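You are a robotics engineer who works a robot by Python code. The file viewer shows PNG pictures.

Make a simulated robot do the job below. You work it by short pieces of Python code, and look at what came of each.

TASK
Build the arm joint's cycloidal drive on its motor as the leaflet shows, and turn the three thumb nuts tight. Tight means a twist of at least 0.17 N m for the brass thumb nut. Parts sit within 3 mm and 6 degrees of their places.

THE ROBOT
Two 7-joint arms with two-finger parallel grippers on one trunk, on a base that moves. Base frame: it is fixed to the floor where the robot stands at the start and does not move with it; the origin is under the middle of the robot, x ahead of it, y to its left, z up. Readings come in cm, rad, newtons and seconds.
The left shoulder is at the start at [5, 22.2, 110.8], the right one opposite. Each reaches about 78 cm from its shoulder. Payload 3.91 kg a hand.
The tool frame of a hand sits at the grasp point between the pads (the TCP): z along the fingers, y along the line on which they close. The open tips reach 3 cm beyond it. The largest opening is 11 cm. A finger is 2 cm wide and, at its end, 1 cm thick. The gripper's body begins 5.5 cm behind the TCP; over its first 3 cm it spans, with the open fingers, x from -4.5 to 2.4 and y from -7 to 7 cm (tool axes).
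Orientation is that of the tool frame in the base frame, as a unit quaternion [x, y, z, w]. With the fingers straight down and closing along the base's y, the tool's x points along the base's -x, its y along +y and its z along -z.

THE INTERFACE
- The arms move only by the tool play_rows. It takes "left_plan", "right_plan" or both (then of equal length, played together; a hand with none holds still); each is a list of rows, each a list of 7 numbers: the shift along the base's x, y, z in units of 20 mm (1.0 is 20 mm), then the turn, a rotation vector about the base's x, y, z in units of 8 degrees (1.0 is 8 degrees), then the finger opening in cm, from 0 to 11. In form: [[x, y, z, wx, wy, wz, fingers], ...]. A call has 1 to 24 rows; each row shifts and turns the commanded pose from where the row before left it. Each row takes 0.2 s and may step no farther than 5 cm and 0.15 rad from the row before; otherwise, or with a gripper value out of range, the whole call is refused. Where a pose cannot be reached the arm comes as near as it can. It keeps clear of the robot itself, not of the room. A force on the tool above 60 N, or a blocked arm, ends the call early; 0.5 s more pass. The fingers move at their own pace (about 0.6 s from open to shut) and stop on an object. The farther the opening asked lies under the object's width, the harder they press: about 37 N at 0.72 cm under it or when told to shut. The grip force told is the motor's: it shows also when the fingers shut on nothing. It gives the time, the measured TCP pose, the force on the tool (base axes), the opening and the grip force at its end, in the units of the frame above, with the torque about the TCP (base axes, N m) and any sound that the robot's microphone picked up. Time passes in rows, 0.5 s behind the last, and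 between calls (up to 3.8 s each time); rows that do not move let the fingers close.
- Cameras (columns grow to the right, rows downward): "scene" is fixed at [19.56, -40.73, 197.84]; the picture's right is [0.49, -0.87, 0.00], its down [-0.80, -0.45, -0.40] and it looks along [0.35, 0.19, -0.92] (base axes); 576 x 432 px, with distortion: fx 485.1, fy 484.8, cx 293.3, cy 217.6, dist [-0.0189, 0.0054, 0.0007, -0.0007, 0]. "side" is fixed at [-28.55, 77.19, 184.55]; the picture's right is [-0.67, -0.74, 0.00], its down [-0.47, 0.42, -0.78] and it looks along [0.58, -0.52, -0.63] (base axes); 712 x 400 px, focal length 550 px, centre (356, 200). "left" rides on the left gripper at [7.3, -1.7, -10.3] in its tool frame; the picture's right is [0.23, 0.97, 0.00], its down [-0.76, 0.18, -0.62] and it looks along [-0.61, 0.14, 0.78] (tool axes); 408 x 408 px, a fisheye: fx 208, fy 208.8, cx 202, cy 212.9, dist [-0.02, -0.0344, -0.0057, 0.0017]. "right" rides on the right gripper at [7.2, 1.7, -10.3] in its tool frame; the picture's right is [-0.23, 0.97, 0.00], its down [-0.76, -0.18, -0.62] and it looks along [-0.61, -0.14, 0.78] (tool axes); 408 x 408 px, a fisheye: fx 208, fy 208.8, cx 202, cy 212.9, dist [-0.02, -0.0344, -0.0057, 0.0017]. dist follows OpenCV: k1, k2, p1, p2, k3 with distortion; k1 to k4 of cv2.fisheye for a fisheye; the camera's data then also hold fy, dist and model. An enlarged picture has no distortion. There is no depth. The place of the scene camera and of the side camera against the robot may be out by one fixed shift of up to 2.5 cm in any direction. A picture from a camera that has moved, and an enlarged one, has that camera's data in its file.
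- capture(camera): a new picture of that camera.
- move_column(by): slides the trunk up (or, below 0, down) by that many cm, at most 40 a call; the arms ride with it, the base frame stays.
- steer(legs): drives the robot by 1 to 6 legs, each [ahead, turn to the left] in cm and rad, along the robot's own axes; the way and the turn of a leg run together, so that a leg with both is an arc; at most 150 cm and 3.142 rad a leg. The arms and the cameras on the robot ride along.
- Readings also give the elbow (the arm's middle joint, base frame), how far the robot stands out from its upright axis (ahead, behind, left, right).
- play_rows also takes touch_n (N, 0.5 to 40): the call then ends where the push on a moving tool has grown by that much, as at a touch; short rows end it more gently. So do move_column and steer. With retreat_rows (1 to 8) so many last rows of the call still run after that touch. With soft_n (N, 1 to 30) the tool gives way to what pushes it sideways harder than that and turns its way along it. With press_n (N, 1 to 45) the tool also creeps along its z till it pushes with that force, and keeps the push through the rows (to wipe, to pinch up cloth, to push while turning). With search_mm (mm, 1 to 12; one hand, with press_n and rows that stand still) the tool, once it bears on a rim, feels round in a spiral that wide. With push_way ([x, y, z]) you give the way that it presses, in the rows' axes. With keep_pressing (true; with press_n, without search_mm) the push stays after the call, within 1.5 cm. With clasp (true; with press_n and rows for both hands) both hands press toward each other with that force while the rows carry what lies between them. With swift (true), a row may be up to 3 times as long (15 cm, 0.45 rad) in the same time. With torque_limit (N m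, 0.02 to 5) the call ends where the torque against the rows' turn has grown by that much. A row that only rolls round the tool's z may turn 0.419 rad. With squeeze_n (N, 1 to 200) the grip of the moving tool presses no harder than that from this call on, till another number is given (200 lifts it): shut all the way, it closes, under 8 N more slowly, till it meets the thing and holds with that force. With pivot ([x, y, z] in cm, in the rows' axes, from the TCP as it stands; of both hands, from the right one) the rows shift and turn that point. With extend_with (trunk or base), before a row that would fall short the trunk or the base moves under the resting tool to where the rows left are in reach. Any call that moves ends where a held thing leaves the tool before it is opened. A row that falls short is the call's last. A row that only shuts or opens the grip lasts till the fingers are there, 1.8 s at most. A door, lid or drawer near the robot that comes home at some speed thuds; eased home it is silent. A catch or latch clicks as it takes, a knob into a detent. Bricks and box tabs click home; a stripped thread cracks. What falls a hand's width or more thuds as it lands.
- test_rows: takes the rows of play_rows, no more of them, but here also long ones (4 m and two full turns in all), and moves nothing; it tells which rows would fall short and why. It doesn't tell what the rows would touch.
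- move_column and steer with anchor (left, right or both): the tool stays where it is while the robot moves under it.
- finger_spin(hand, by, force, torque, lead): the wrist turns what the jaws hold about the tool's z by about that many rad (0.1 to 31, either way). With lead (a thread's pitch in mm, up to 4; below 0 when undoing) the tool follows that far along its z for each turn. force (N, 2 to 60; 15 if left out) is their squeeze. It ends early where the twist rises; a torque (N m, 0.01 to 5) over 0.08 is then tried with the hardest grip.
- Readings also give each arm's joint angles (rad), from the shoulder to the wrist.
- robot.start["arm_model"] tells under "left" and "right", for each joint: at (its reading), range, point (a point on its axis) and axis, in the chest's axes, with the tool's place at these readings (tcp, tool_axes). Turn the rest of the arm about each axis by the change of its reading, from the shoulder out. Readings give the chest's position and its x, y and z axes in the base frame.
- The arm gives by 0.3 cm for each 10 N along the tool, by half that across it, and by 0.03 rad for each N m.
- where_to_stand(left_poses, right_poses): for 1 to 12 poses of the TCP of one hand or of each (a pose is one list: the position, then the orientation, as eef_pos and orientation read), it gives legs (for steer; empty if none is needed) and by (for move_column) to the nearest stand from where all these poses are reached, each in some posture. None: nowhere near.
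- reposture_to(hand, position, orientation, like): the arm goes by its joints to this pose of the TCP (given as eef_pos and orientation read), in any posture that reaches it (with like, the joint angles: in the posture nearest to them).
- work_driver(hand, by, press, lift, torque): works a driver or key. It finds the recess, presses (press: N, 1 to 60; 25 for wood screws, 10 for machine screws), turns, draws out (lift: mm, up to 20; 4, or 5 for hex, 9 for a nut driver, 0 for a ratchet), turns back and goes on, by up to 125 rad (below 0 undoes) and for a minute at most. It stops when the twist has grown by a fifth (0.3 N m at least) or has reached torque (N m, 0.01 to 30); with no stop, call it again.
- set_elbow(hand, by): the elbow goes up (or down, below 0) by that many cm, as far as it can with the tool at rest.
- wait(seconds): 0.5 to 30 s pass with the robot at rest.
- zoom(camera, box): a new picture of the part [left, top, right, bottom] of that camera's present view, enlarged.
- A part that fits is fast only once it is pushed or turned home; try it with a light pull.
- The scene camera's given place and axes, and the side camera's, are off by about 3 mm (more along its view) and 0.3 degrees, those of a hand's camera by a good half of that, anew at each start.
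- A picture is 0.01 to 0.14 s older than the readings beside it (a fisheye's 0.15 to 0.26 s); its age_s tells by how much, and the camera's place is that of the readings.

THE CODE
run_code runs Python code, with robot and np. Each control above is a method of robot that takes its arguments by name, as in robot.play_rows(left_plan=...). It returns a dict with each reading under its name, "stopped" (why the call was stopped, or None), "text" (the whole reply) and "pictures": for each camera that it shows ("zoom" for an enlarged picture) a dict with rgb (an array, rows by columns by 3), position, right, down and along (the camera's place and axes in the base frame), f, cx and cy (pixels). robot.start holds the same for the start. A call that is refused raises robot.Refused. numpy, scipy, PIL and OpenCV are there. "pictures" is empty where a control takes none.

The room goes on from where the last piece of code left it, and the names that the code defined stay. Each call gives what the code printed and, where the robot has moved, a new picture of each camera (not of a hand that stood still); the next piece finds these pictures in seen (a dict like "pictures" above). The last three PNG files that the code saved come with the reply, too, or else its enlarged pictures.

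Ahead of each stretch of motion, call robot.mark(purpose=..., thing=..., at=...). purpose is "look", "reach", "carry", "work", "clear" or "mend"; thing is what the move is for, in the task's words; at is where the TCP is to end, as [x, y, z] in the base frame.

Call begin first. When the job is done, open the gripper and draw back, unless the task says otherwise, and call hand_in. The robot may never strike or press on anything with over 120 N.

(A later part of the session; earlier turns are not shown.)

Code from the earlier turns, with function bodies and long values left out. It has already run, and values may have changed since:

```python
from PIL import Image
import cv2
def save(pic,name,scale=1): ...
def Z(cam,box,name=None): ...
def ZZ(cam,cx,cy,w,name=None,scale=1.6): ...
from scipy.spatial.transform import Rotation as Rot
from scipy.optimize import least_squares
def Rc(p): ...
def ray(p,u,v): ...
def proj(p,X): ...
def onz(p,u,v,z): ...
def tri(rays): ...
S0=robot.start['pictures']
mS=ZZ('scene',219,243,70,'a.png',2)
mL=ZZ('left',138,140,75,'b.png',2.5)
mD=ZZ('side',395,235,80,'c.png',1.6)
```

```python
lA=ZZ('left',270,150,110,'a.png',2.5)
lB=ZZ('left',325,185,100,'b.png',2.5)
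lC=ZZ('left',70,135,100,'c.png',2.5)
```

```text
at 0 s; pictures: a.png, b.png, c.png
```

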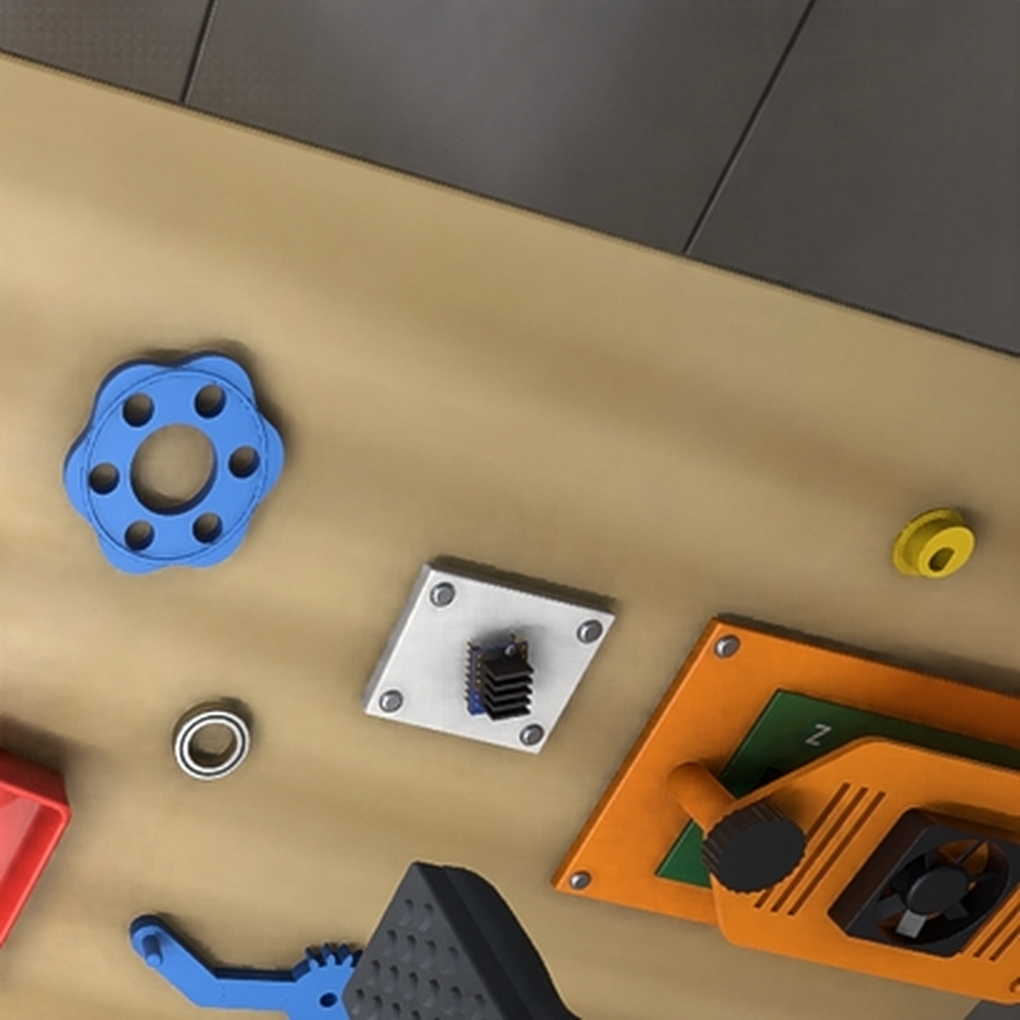

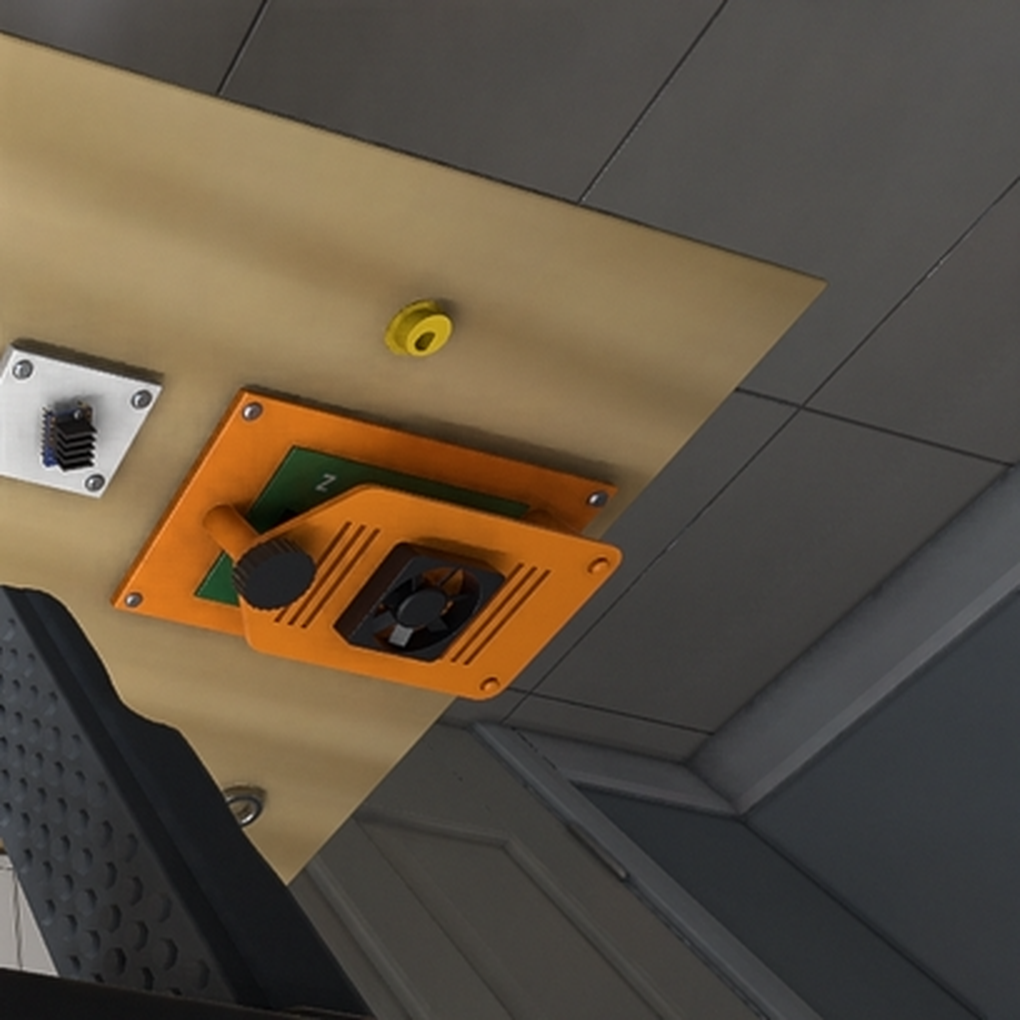

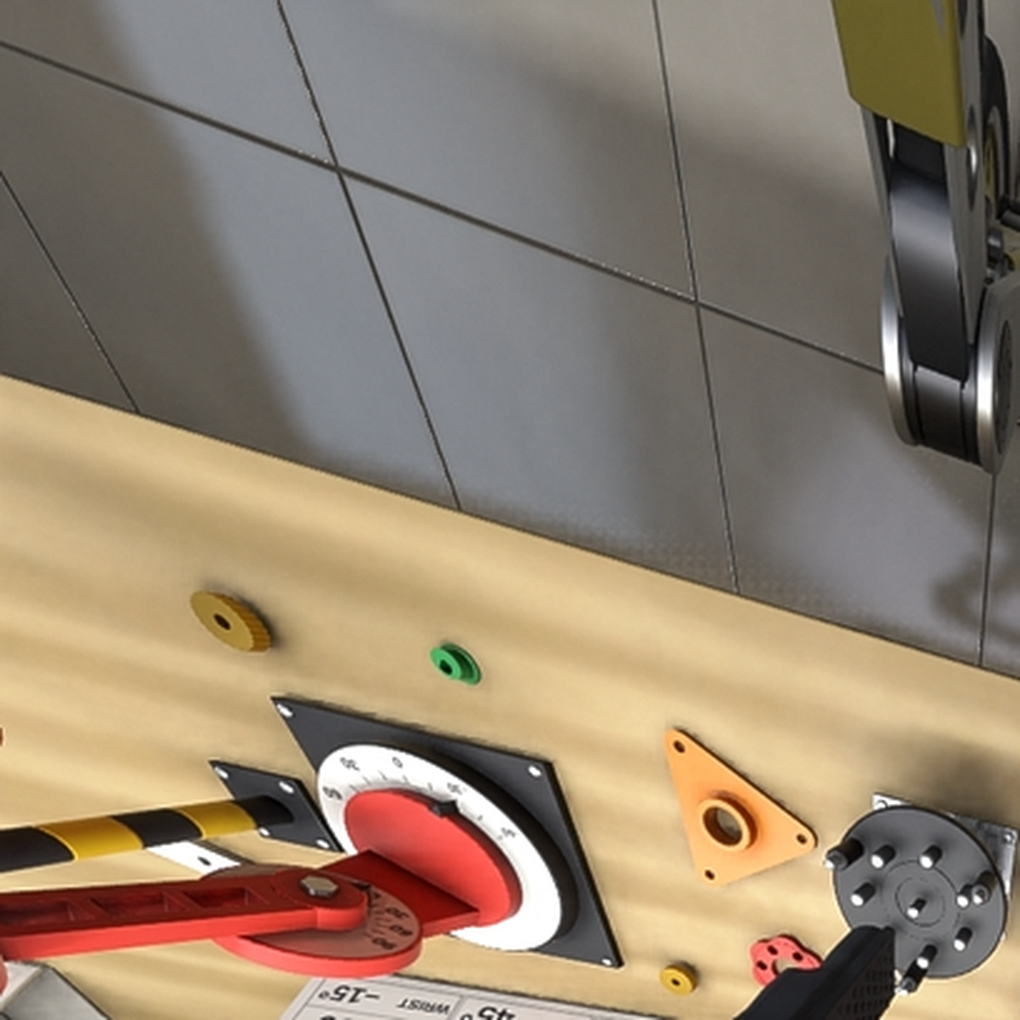

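```python
rA=ZZ('right',255,198,90,'a.png',2.5)
rB=ZZ('right',178,205,90,'b.png',2.5)
rC=ZZ('right',362,165,75,'c.png',2.5)
```

```text
at 0 s; pictures: a.png, b.png, c.png
```

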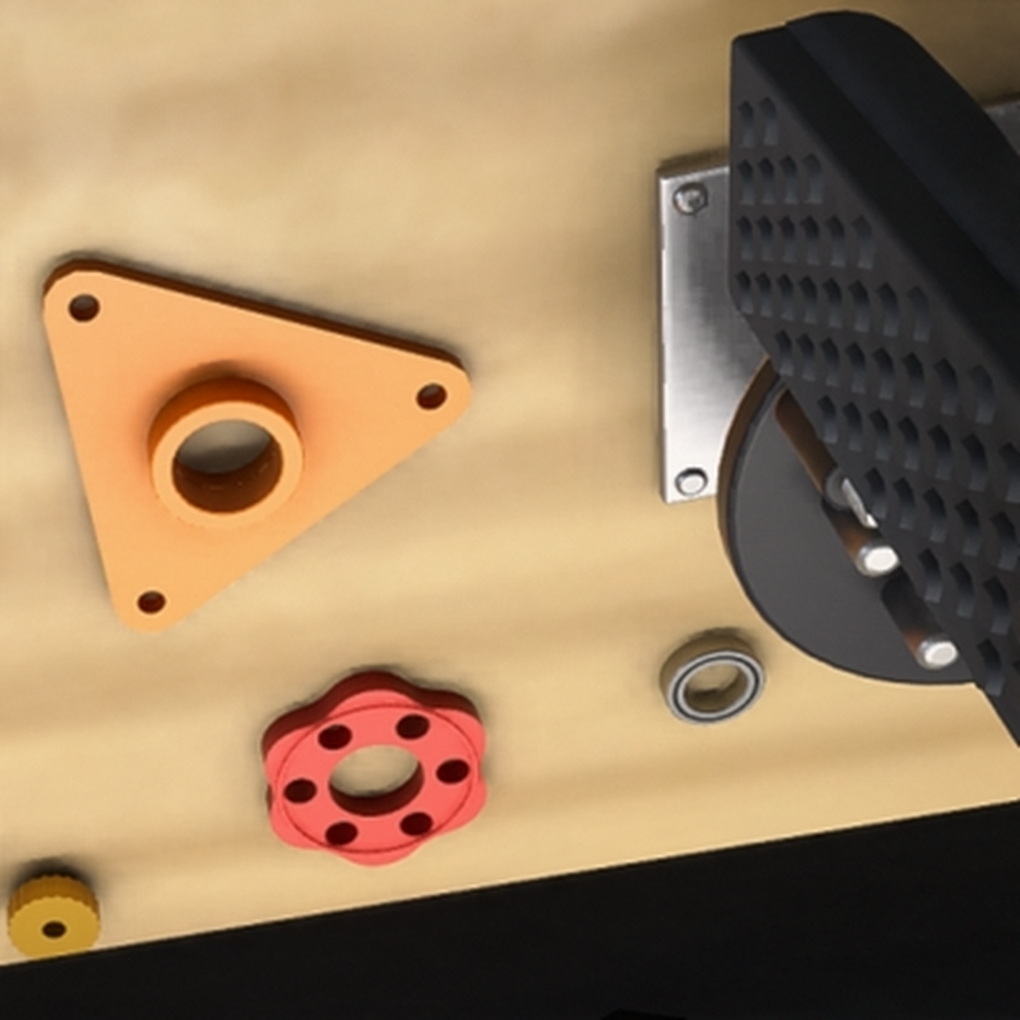

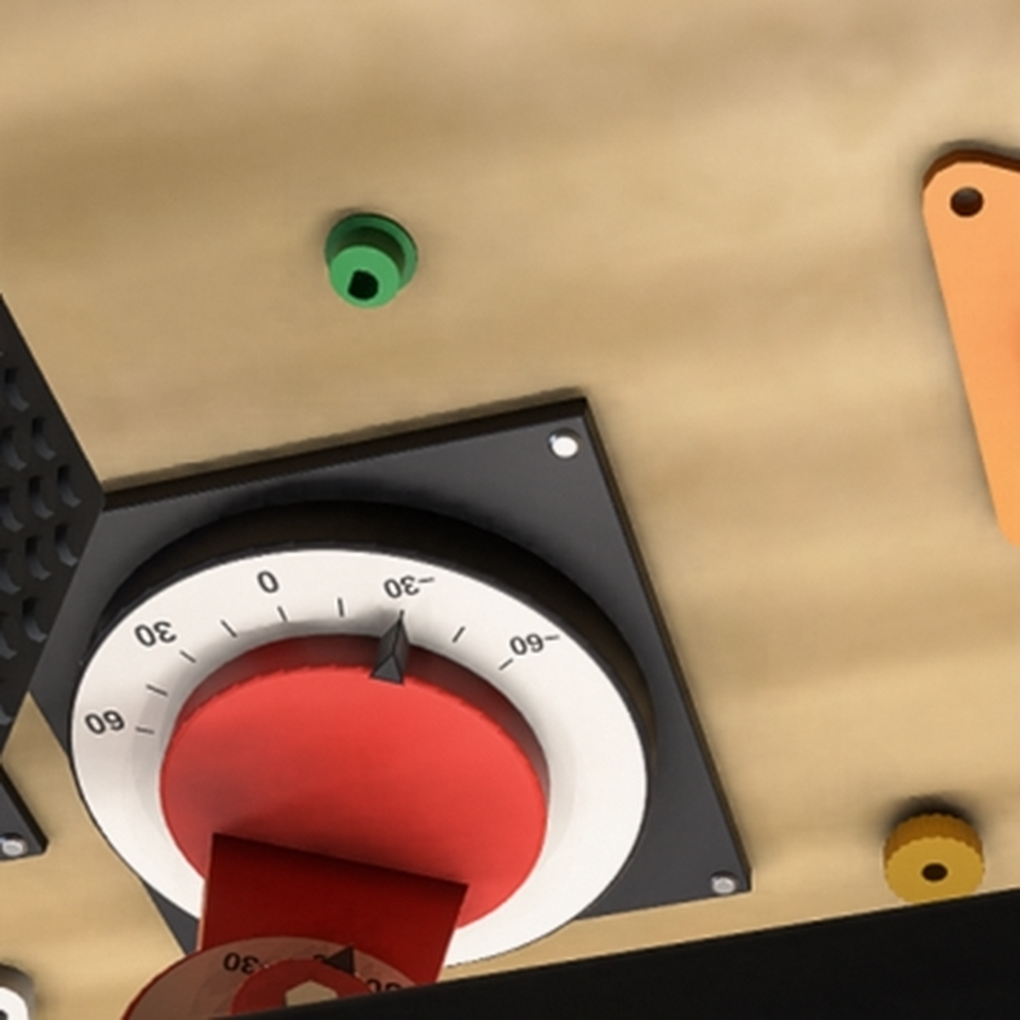

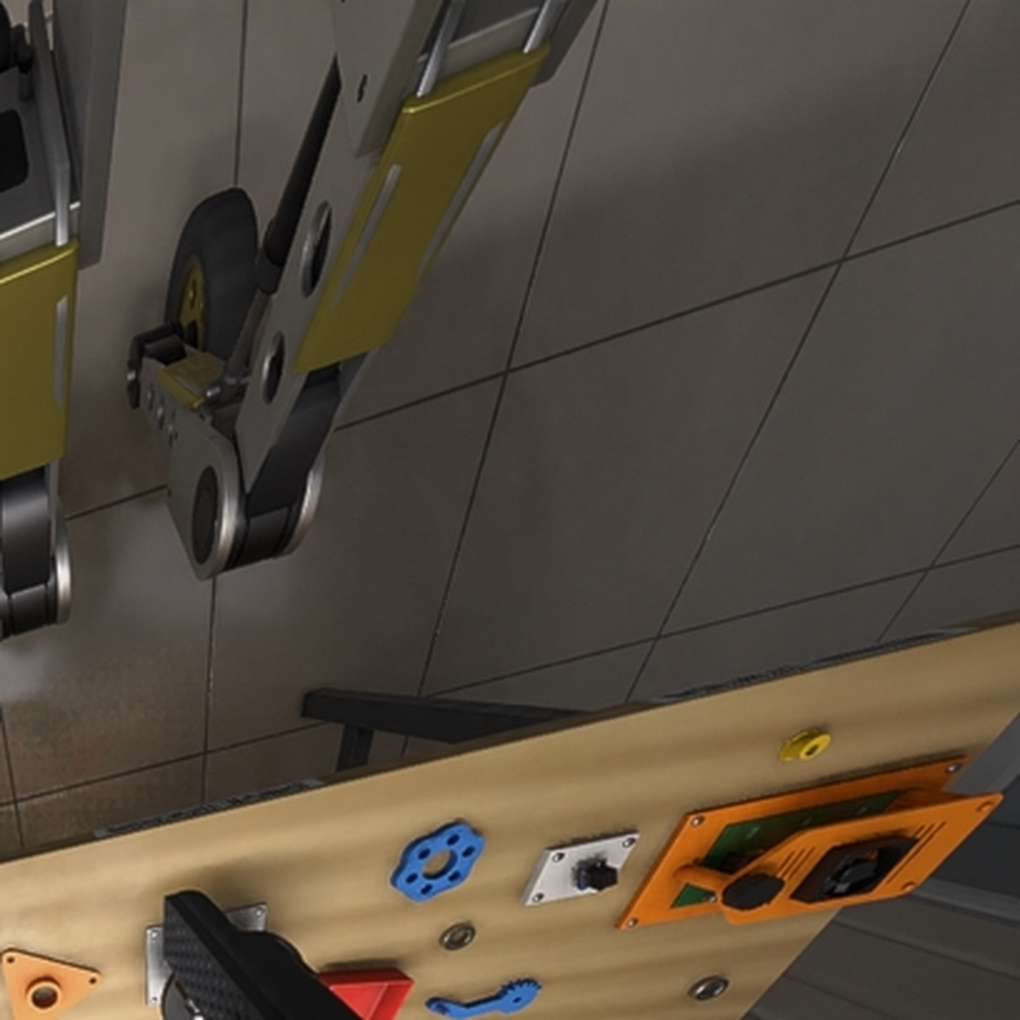

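```python
s1=ZZ('scene',250,245,130);s2=ZZ('scene',340,305,170);s3=ZZ('scene',130,190,170)
s4=ZZ('scene',450,260,170);s5=ZZ('scene',290,185,130)
d1=ZZ('side',300,300,220);d2=ZZ('side',440,205,180)
OBS=[]
def add(cam,p,s,**kw):
    for k,(U,V) in kw.items(): OBS.append((cam,p,k,(U+.5)/s-.5,(V+.5)/s-.5))
add('scene',mS,2,A=(702,65),B=(208,322),C=(674,580),p1=(623,162),p2=(433,190),p3=(327,344),p4=(387,514),p5=(568,566),p6=(734,462),p7=(756,283),sh=(546,361),M1=(977,487))
add('left',mL,2.5,C=(208,450),B=(810,591),A=(514,967),p5=(402,438),p4=(603,438),p3=(751,599),p2=(737,775),p1=(589,851),p6=(321,594),sh=(549,643),L1=(96,344),M2=(421,203))
add('side',mD,1.6,A=(364,24),C=(779,110),p7=(515,97),p1=(388,145),p6=(656,135),p5=(708,231),p4=(629,316),sh=(534,215),L1=(871,298),L2=(953,46))
add('scene',s1,2,L1=(614,639),L2=(895,633),B1=(612,266),M2=(385,650))
add('scene',s2,2,L2=(209,179),L3=(103,363),N1=(429,18),N2=(655,690),T1=(546,94),T2=(373,402),T3=(706,589),G=(377,553))
add('scene',s3,2,W1=(499,536),W2=(594,590),O1=(405,498),O2=(111,332),Y=(261,522),B3=(461,47))
add('side',d1,1.8,W3=(734,347),W2=(784,393),W1=(695,453),W4=(646,405),O1=(619,520),B2=(779,260),B3=(150,407),Y=(592,631))
add('side',d2,1.8,T1=(505,236),T2=(746,384),T3=(946,252),L3=(662,532),N1=(417,274),N2=(1025,287),G=(877,408))
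add('left',lA,2.5,W2=(442,594),W1=(590,631),W4=(532,734),W3=(391,700),O1=(727,646),B2=(211,744),Y=(941,559))
add('left',lB,2.5,O2=(598,497),O1=(252,411))
add('left',lC,2.5,L3=(679,746),L2=(709,875),N2=(222,622),N1=(675,980),T3=(286,710),T2=(534,771),T1=(606,961),G=(446,667))
add('right',rA,2.5,L3=(84,307),L1=(431,396),L2=(151,602),N1=(54,929),B1=(714,686),M2=(690,198),M1=(691,481),p6=(877,558),p7=(938,654))
add('right',rB,2.5,L3=(966,201),T2=(564,445),T1=(723,884),N1=(934,872),G=(363,285))
add('right',rC,2.5,O1=(697,821),O2=(955,768),B2=(458,936),B3=(709,988),W2=(558,855),W1=(631,842),W3=(537,895))
def addsix(cam,p,s,pts,pre,z):
    P=np.array([onz(p,(U+.5)/s-.5,(V+.5)/s-.5,z) for U,V in pts]);c=P.mean(0)
    a=np.degrees(np.arctan2(P[:,1]-c[1],P[:,0]-c[0]))%360
    print(cam,pre,c,np.sort(a),np.linalg.norm(P-c,axis=1))
    return a
rs=[('scene',s1,2,[(876,305),(930,338),(926,398),(868,427),(814,393),(818,333)]),('side',d2,1.8,[(309,374),(352,385),(363,414),(329,432),(284,421),(275,393)]),('right',rA,2.5,[(335,737),(412,726),(452,770),(416,824),(341,832),(300,790)])]
bs=[('scene',s3,2,[(742,679),(790,687),(802,729),(765,765),(718,757),(706,713)]),('side',d1,1.8,[(937,279),(981,278),(1004,307),(984,336),(939,337),(916,309)]),('left',lA,2.5,[(137,409),(210,400),(243,461),(207,527),(139,535),(103,478)])]
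for pre,ss in (('r',rs),('b',bs)):
    a0=None
    for cam,p,s,pts in ss:
        a=addsix(cam,p,s,pts,pre,78)
        if a0 is None:a0=a.min()
        for ai,pt in zip(a,pts): add(cam,p,s,**{pre+str(int(round((ai-a0)/60))%6):pt})
cams=['scene','side','left','right']
def corr(p,x):
    q=dict(p);R=Rot.from_rotvec(x[3:]).as_matrix()
    q['position']=np.array(p['position'])+x[:3]
    for k in('right','down','along'):q[k]=R@np.array(p[k])
    return q
names=sorted({o[2] for o in OBS})
X0=np.array([tri([ray(o[1],o[3],o[4]) for o in OBS if o[2]==n])[0] for n in names])
def res(x):
    C=x[:24].reshape(4,6);sh=x[24:27];X=x[27:].reshape(-1,3);r=[]
    for cam,p,k,u,v in OBS:
        q=corr(p,C[cams.index(cam)]);r+=list((proj(q,X[names.index(k)])[0]-[u,v])/0.5)
    for i in range(4):
        if i<2: r+=list((C[i,:3]-sh)/0.3)+list(C[i,3:]/np.radians(.3))
        else: r+=list(C[i,:3]/0.12)+list(C[i,3:]/np.radians(.15))
    r+=list(sh/1.5)
    return np.array(r)
sol=least_squares(res,np.r_[np.zeros(27),X0.ravel()],loss='soft_l1')
CC=sol.x[:24].reshape(4,6);XX=dict(zip(names,sol.x[27:].reshape(-1,3)))
print(CC[:,:3],np.degrees(CC[:,3:]));r=res(sol.x)[:2*len(OBS)].reshape(-1,2)*.5;print('rms',r.std())
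for o,e in zip(OBS,r):
    if np.abs(e).max()>1: print(o[0],o[2],e)
for k,v in XX.items():print(k,v)
```

```text
scene r [ 58.476 -15.943  78.   ] [ 26.166  86.593 146.253 206.22  266.566 326.23 ] [1.948 1.941 1.919 1.957 1.931 1.931]
side r [ 56.858 -15.706  78.   ] [ 27.941  85.382 147.876 206.542 266.512 326.981] [1.933 1.892 1.957 1.899 1.911 1.924]
right r [ 57.401 -15.24   78.   ] [ 26.563  87.412 146.98  207.039 266.475 326.444] [1.932 1.955 1.952 1.989 1.936 1.961]
scene b [43.138 14.312 78.   ] [ 49.612 108.61  169.615 228.569 289.939 348.489] [1.934 1.941 1.958 1.942 1.943 1.963]
side b [41.462 14.276 78.   ] [ 50.446 109.36  170.351 228.703 289.719 349.642] [1.951 1.947 1.921 1.932 1.919 1.936]
left b [41.445 14.806 78.   ] [ 49.799 109.887 169.322 229.975 289.861 349.941] [1.977 1.983 1.963 1.973 1.972 1.98 ]
[[-0.087  0.58   0.647]
 [-0.066  0.666  0.982]
 [ 0.029 -0.058 -0.024]
 [-0.029  0.053  0.02 ]] [[-0.106  0.586  0.433]
 [-0.119  0.119  0.036]
 [ 0.048 -0.071  0.142]
 [-0.056 -0.08  -0.204]]
rms 0.24438568145440212
right W3 [0.186 1.024]
A [50.656 -3.115 88.49 ]
B [43.592  0.972 88.556]
B1 [55.744 -6.986 78.62 ]
B2 [48.91  18.696 78.595]
B3 [60.371 43.953 78.626]
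C [43.609 -7.171 88.545]
G [ 40.73  -32.486  78.953]
L1 [ 45.842 -13.109  78.561]
L2 [ 50.02  -20.097  78.566]
L3 [ 41.891 -20.207  78.576]
M1 [49.514 -7.505 78.516]
M2 [42.278 -7.492 78.557]
N1 [ 59.63  -24.35   79.324]
N2 [ 41.331 -43.443  79.28 ]
O1 [42.271 32.708 78.627]
O2 [42.198 47.886 78.855]
T1 [ 59.269 -29.672  78.903]
T2 [ 45.497 -29.679  78.895]
T3 [ 45.499 -43.432  78.807]
W1 [42.761 28.31  78.827]
W2 [42.753 23.493 78.832]
W3 [46.144 23.488 78.844]
W4 [46.152 28.289 78.862]
Y [38.477 36.939 78.929]
b0 [42.583 16.119 78.734]
b1 [40.682 16.456 78.779]
b2 [39.42  14.973 78.782]
b3 [40.085 13.167 78.742]
b4 [42.002 12.802 78.763]
b5 [43.245 14.284 78.752]
p1 [49.196 -2.384 86.825]
p2 [47.404 -0.135 86.805]
p3 [44.555 -0.127 86.824]
p4 [42.758 -2.386 86.808]
p5 [43.405 -5.171 86.823]
p6 [45.988 -6.425 86.791]
p7 [48.549 -5.18  86.819]
r0 [ 58.544 -14.542  78.743]
r1 [ 56.911 -13.493  78.76 ]
r2 [ 55.179 -14.366  78.793]
r3 [ 55.06  -16.281  78.793]
r4 [ 56.708 -17.325  78.741]
r5 [ 58.421 -16.472  78.743]
sh [45.959 -3.098 86.759]
at 0 s; pictures: 029_zoom.png, 030_zoom.png, 031_zoom.png
```

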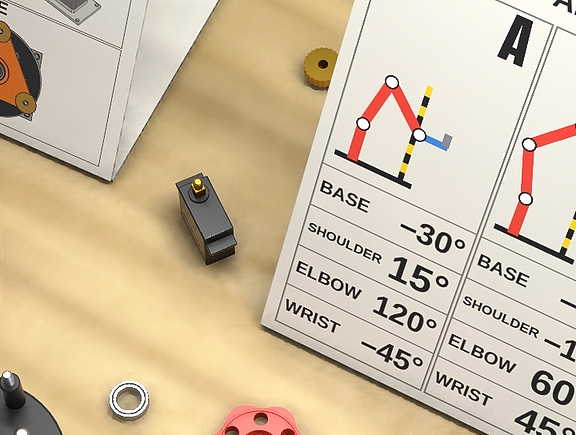

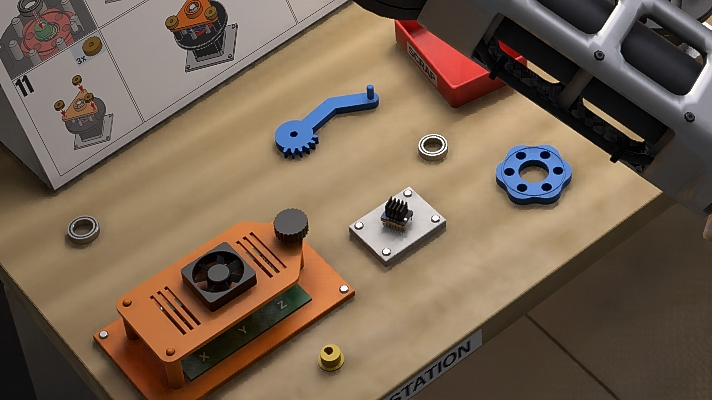

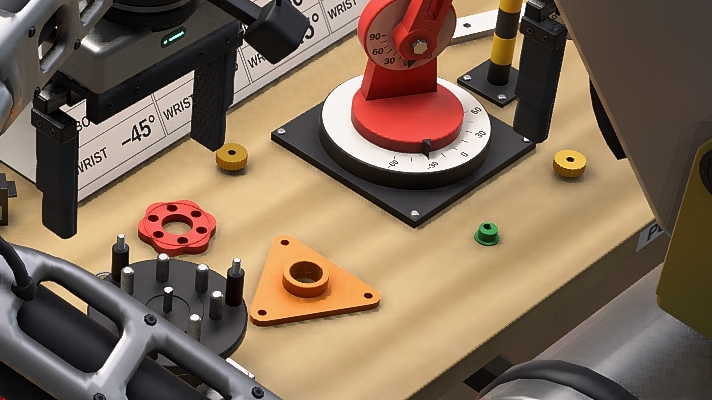

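```python
from PIL import ImageDraw
CAL={'scene':CC[0].copy(),'side':CC[1].copy()}
# hand camera corrections kept in the camera's own frame
HC={}
for i,c in ((2,'left'),(3,'right')):
    R=Rc(S0[c]);HC[c]=np.r_[R@CC[i,:3],R@CC[i,3:]]
def fix(cam,p):
    if cam in CAL: q=corr(p,CAL[cam])
    else:
        R=Rc(p);q=corr(p,np.r_[R.T@HC[cam][:3],R.T@HC[cam][3:]])
    q['raw']=p;q['cam']=cam
    return q
BASE={}
def cap(cam):
    r=robot.capture(camera=cam);BASE[cam]=r['pictures'][cam];return BASE[cam]
for c in cams: BASE[c]=S0[c]
def look(cam,X,w=None):
    if cam in('left','right'): cap(cam)
    u,v=proj(fix(cam,BASE[cam]),X)[0]
    W,H={'scene':(576,432),'side':(712,400),'left':(408,408),'right':(408,408)}[cam]
    if w is None:w=W/6
    h=w*H/W
    l=min(max(u-w/2,0),W-w);t=min(max(v-h/2,0),H-h)
    return fix(cam,Z(cam,[l,t,l+w,t+h]))
def ortho(p,c,half,n=500,grid=0.5,gain=1.0):
    # picture: up = +x, left = +y
    t=(np.arange(n)+.5)/n*2*half-half
    gx=c[0]-t[:,None]+0*t[None,:];gy=c[1]-t[None,:]+0*t[:,None]
    uv=proj(p,np.c_[gx.ravel(),gy.ravel(),np.full(n*n,c[2])]).reshape(n,n,2).astype(np.float32)
    im=cv2.remap(np.asarray(p['rgb']).astype(np.uint8),uv[...,0],uv[...,1],cv2.INTER_CUBIC)
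    if gain!=1: im=(255*(im/255.)**(1/gain)).astype(np.uint8)
    im=Image.fromarray(im)
    if grid:
        d=ImageDraw.Draw(im);k=int(half/grid)
        for i in range(-k,k+1):
            for j in range(-k,k+1):
                a=n/2-.5+i*grid/half*n/2;b=n/2-.5+j*grid/half*n/2;L=8 if i==j==0 else 2
                d.line([a-L,b,a+L,b],fill=(255,0,255));d.line([a,b-L,a,b+L],fill=(255,0,255))
    return im
def mont(ims,name,cols=3):
    w=max(i.width for i in ims);h=max(i.height for i in ims);rows=(len(ims)+cols-1)//cols
    M=Image.new('RGB',(w*min(cols,len(ims)),h*rows))
    for k,i in enumerate(ims):M.paste(i,(k%cols*w,k//cols*h))
    M.save(name)
ims=[]
PY={c:look(c,XX['Y']) for c in('scene','side','left')}
PG={c:look(c,XX['G']) for c in('scene','side','right')}
PS={c:look(c,XX['sh']) for c in('scene','side','left')}
mont([ortho(p,XX['Y'],1.3,400) for p in PY.values()]+[ortho(p,XX['G'],1.3,400) for p in PG.values()]+[ortho(p,XX['sh'],1.3,400) for p in PS.values()],'a.png')
```

```text
at 0 s; pictures: a.png
```

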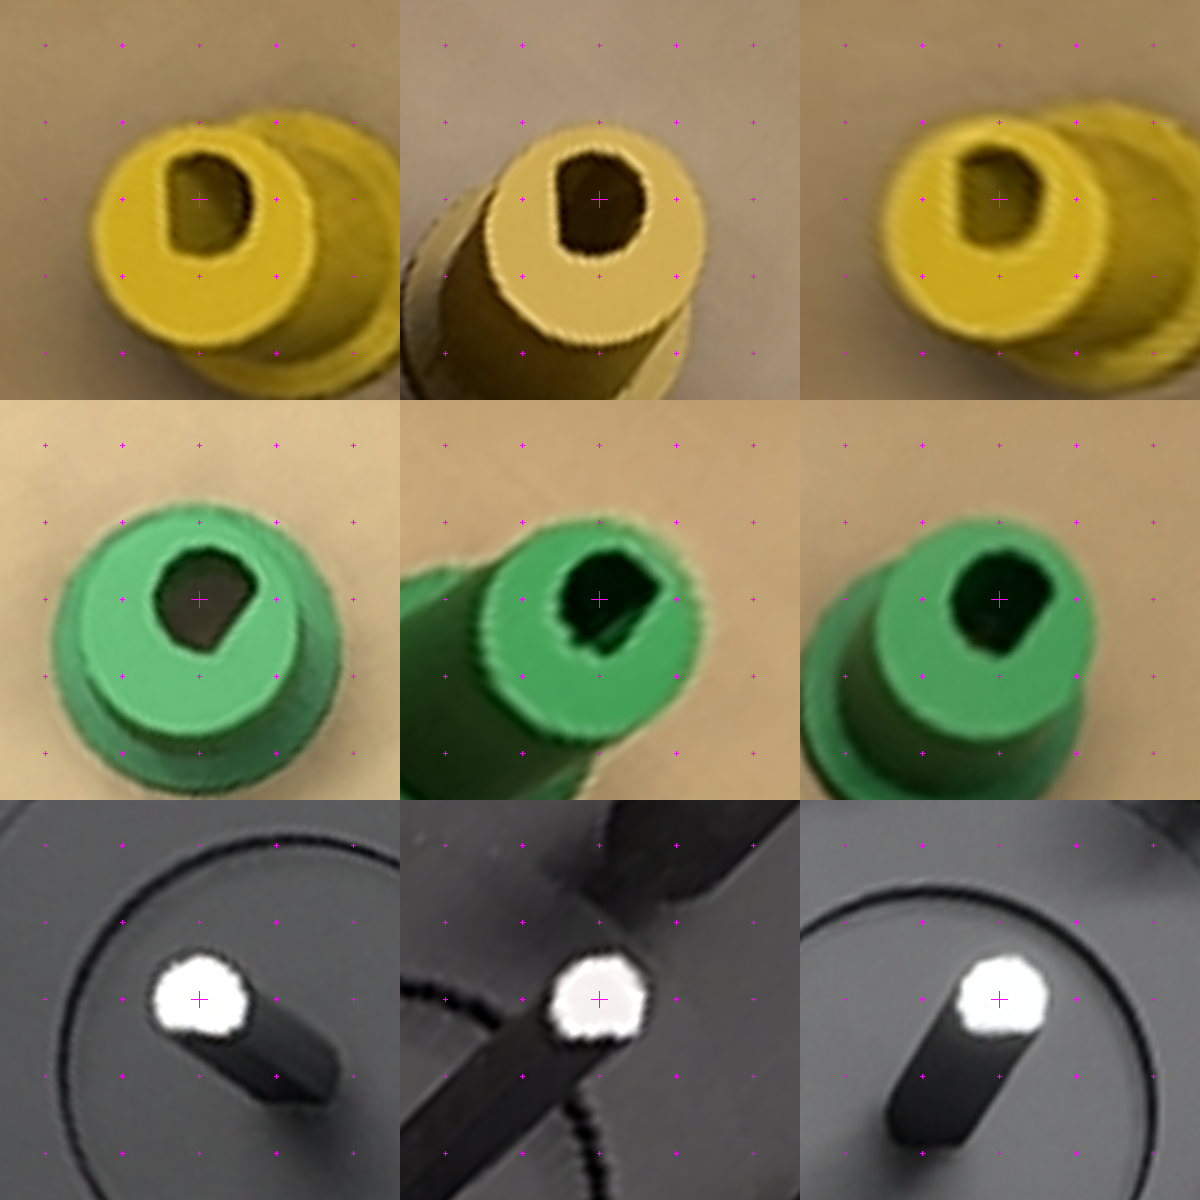

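```python
pins=np.array([XX['p%d'%i] for i in range(1,8)]);studs=np.array([XX[k] for k in 'ABC'])
MC=pins.mean(0);print(MC,np.linalg.norm((pins-MC)[:,:2],axis=1),np.degrees(np.arctan2(*(pins-MC)[:,1::-1].T)))
print(studs.mean(0),np.linalg.norm((studs-MC)[:,:2],axis=1),np.degrees(np.arctan2(*(studs-MC)[:,1::-1].T)))
RC=np.mean([XX['r%d'%i] for i in range(6)],0);BC=np.mean([XX['b%d'%i] for i in range(6)],0);print(RC,BC)
def elev(p,c,half,hz,n=600,grid=0.5,gain=1.0):
    # vertical plane through c, facing the camera
    d=np.array(c)-p['position'];d[2]=0;d/=np.linalg.norm(d);e=np.array([d[1],-d[0],0])
    m=int(n*hz/half);t=(np.arange(n)+.5)/n*2*half-half;s=hz-(np.arange(m)+.5)/m*2*hz
    P=np.array(c)+t[None,:,None]*e+s[:,None,None]*np.array([0,0,1.])
    uv=proj(p,P.reshape(-1,3)).reshape(m,n,2).astype(np.float32)
    im=cv2.remap(np.asarray(p['rgb']).astype(np.uint8),uv[...,0],uv[...,1],cv2.INTER_CUBIC)
    if gain!=1: im=(255*(im/255.)**(1/gain)).astype(np.uint8)
    im=Image.fromarray(im);dr=ImageDraw.Draw(im)
    for z in np.arange(np.ceil((c[2]-hz)/grid)*grid,c[2]+hz,grid):
        b=(c[2]+hz-z)/(2*hz)*m-.5;dr.text((0,b-5),'%.1f'%z,fill=(255,0,255))
        for x in np.arange(-int(half/grid),int(half/grid)+1)*grid:
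            a=(x+half)/(2*half)*n-.5;dr.line([a-3,b,a+3,b],fill=(255,0,255));dr.line([a,b-2,a,b+2],fill=(255,0,255))
    return im
pr=look('scene',RC);pb=look('scene',BC);pr2=look('side',RC);pb2=look('side',BC)
mont([ortho(pr,RC,3.5,600),ortho(pb,BC,3.5,600),ortho(pr2,RC,3.5,600),ortho(pb2,BC,3.5,600)],'a.png',2)
mont([elev(PS['side'],np.r_[MC[:2],86],5.5,3.5,1200,gain=1.6)],'b.png')
pB=look('side',XX['B2']);pN=look('side',XX['N2']);LC=np.mean([XX['L%d'%i] for i in (1,2,3)],0);pL=look('side',LC)
mont([elev(PY['side'],[38.25,36.94,78.6],2,2,400),elev(PG['side'],[40.56,-32.42,78.6],2,2,400),elev(pB,XX['B2'],2,2,400),elev(pN,XX['N2'],2,2,400),elev(pL,LC,3,3,400),elev(pr2,RC,4,4,400)],'c.png')
```

```text
[45.979 -3.116 86.814] [3.299 3.304 3.311 3.303 3.294 3.31  3.297] [  12.805   64.46   115.484  167.24  -141.387  -89.848  -38.779]
[45.952 -3.105 88.53 ] [4.676 4.733 4.698] [   0.012  120.285 -120.307]
[ 56.804 -15.413  78.762] [41.336 14.634 78.759]
at 0 s; pictures: a.png, b.png, c.png
```

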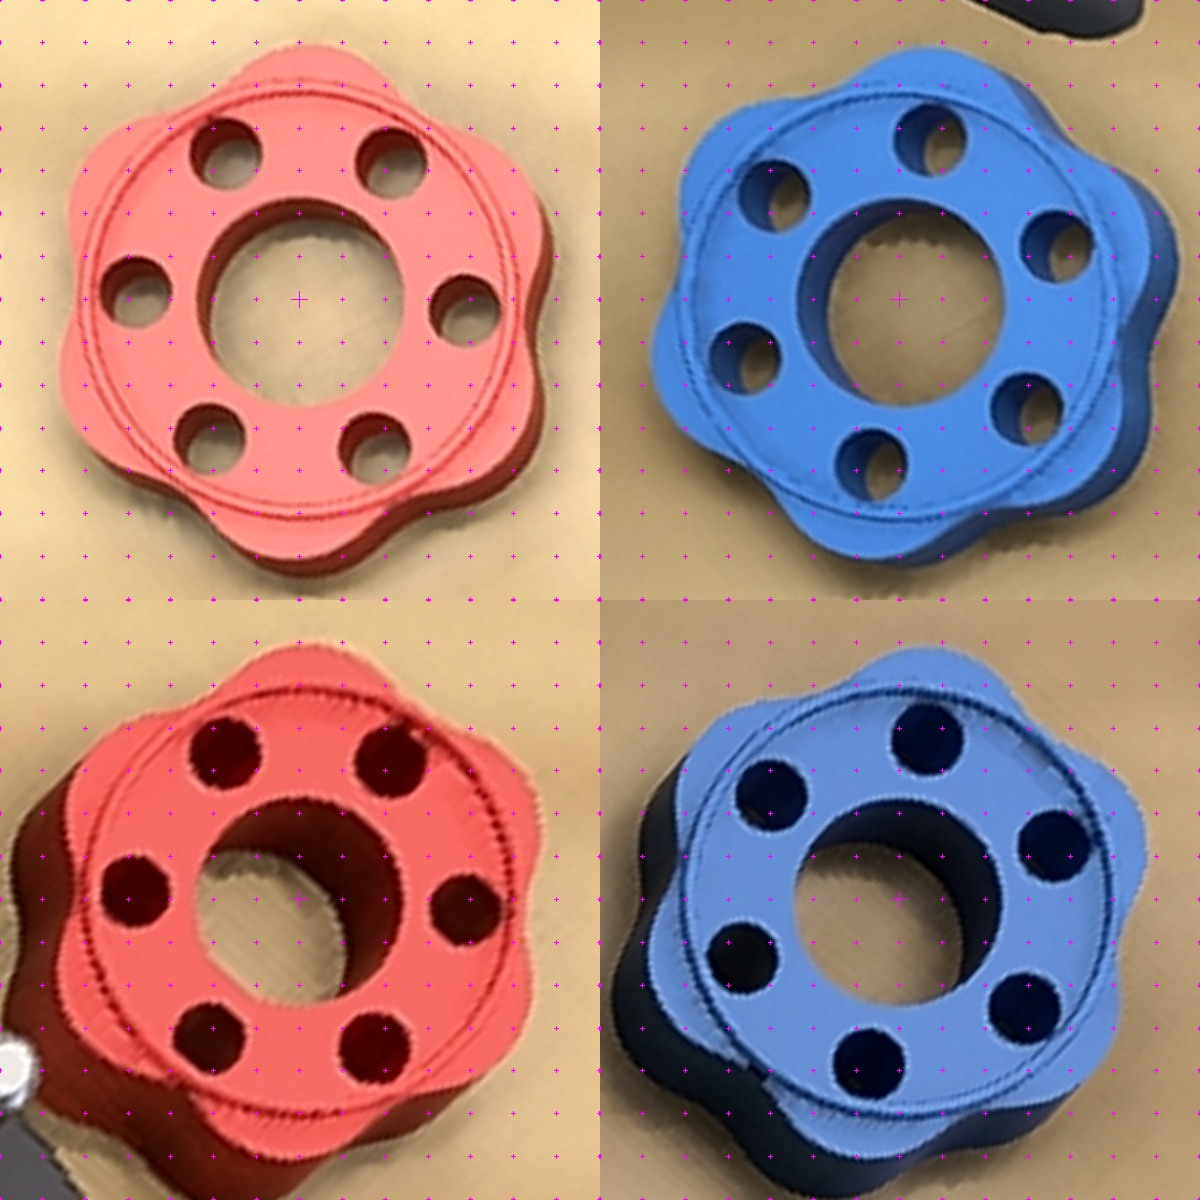

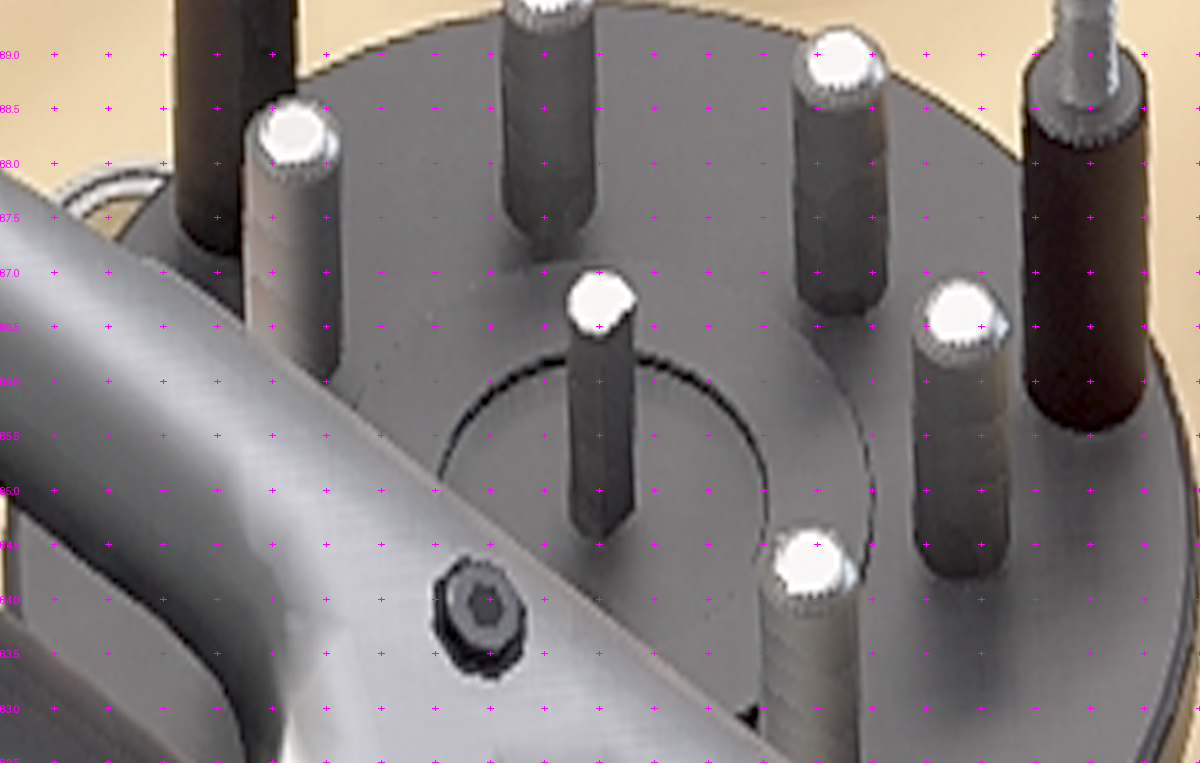

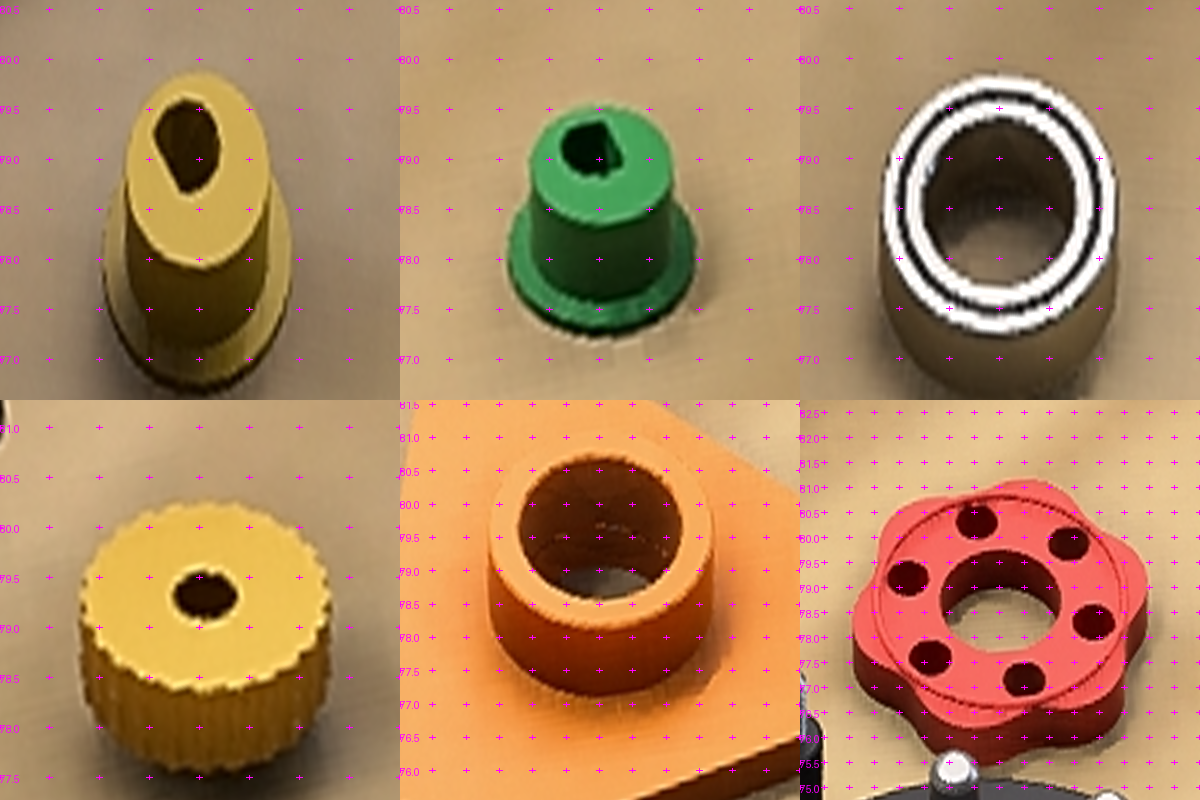

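```python
def px(p,s,U,V): return ray(p,(U+.5)/s-.5,(V+.5)/s-.5)
f4=fix('scene',s4);f5=fix('scene',s5)
def pz(p,s,U,V,z): return onz(p,(U+.5)/s-.5,(V+.5)/s-.5,z)
print('flange',[pz(f4,2,737,264,z) for z in(79.5,80,80.5)],[pz(f4,2,757,243,z) for z in (81.5,82,82.5,83)])
N3=pz(f5,2,646,128,79.3);print('N3',N3)
fs=fix('scene',S0['scene']);fd=fix('side',S0['side'])
print('leaf2 bottom',pz(f5,2,523,648,78),pz(f4,2,430,562,78),'leaf1 bottom',pz(f5,2,224,363,78),onz(fs,124,121,78))
print('leaf1 top',tri([ray(fs,124,20),ray(fd,153,189)]),tri([ray(fs,270,76),ray(fd,288,124)]))
print('leaf2 top',tri([ray(fs,313,112),ray(fd,333,114)]),tri([ray(fs,484,186),ray(fd,428,68)]))
print('leaf1 back foot',onz(fs,280,125,78),'servo',pz(f5,2,395,365,82),pz(f5,2,440,520,78))
print('leaf3',onz(fs,524,304,78),onz(fs,546,242,78))
print('table edge',onz(fs,38,197,78),onz(fs,432,431,78),'back',pz(f4,2,745,57,78))
print('post',onz(fs,393,313,78.5),[onz(fs,412,289,z) for z in (95,100,105)])
print('tray',onz(fs,177,202,81),onz(fs,201,177,81),onz(fs,221,191,81),onz(fs,196,217,81))
FL=pz(f4,2,737,264,80)
pF=look('scene',FL);save(pF,'b.png',2)
ims=[ortho(look('scene',XX[k]),XX[k],1.6,400) for k in('B1','B2','B3')]+[ortho(look('side',XX[k]),XX[k],1.6,400) for k in('B1','B2','B3')]+[ortho(look('scene',X),X,1.6,400) for X in(XX['N1'],XX['N2'],N3)]
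mont(ims,'a.png')
ZZ('side',470,150,170,'c.png')
```

```text
flange [array([ 81.899, -58.754,  79.5  ]), array([ 81.636, -58.676,  80.   ]), array([ 81.374, -58.598,  80.5  ])] [array([ 82.038, -58.79 ,  81.5  ]), array([ 81.771, -58.711,  82.   ]), array([ 81.504, -58.631,  82.5  ]), array([ 81.236, -58.551,  83.   ])]
N3 [81.348 -5.926 79.3  ]
leaf2 bottom [ 64.181 -11.301  78.   ] [ 65.547 -53.327  78.   ] leaf1 bottom [68.024  1.828 78.   ] [65.445 44.018 78.   ]
leaf1 top (array([ 79.946,  44.372, 104.714]), [0.197, 0.197]) (array([ 82.734,   2.67 , 104.678]), [0.033, 0.033])
leaf2 top (array([ 79.276, -11.   , 104.005]), [0.055, 0.055]) (array([ 80.041, -52.548, 104.965]), [0.089, 0.089])
leaf1 back foot [86.886  3.206 78.   ] servo [68.927 -4.137 82.   ] [66.666 -6.882 78.   ]
leaf3 [ 71.395 -76.874  78.   ] [ 90.184 -76.42   78.   ]
table edge [33.816 49.557 78.   ] [ 32.967 -68.422  78.   ] back [ 91.269 -55.961  78.   ]
post [ 52.937 -49.077  78.5  ] [array([ 55.145, -49.219,  95.   ]), array([ 53.422, -48.781, 100.   ]), array([ 51.698, -48.343, 105.   ])]
tray [50.735 13.81  81.   ] [60.138 12.428 81.   ] [59.266  5.366 81.   ] [49.633  6.95  81.   ]
at 0 s; pictures: b.png, a.png, c.png
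```

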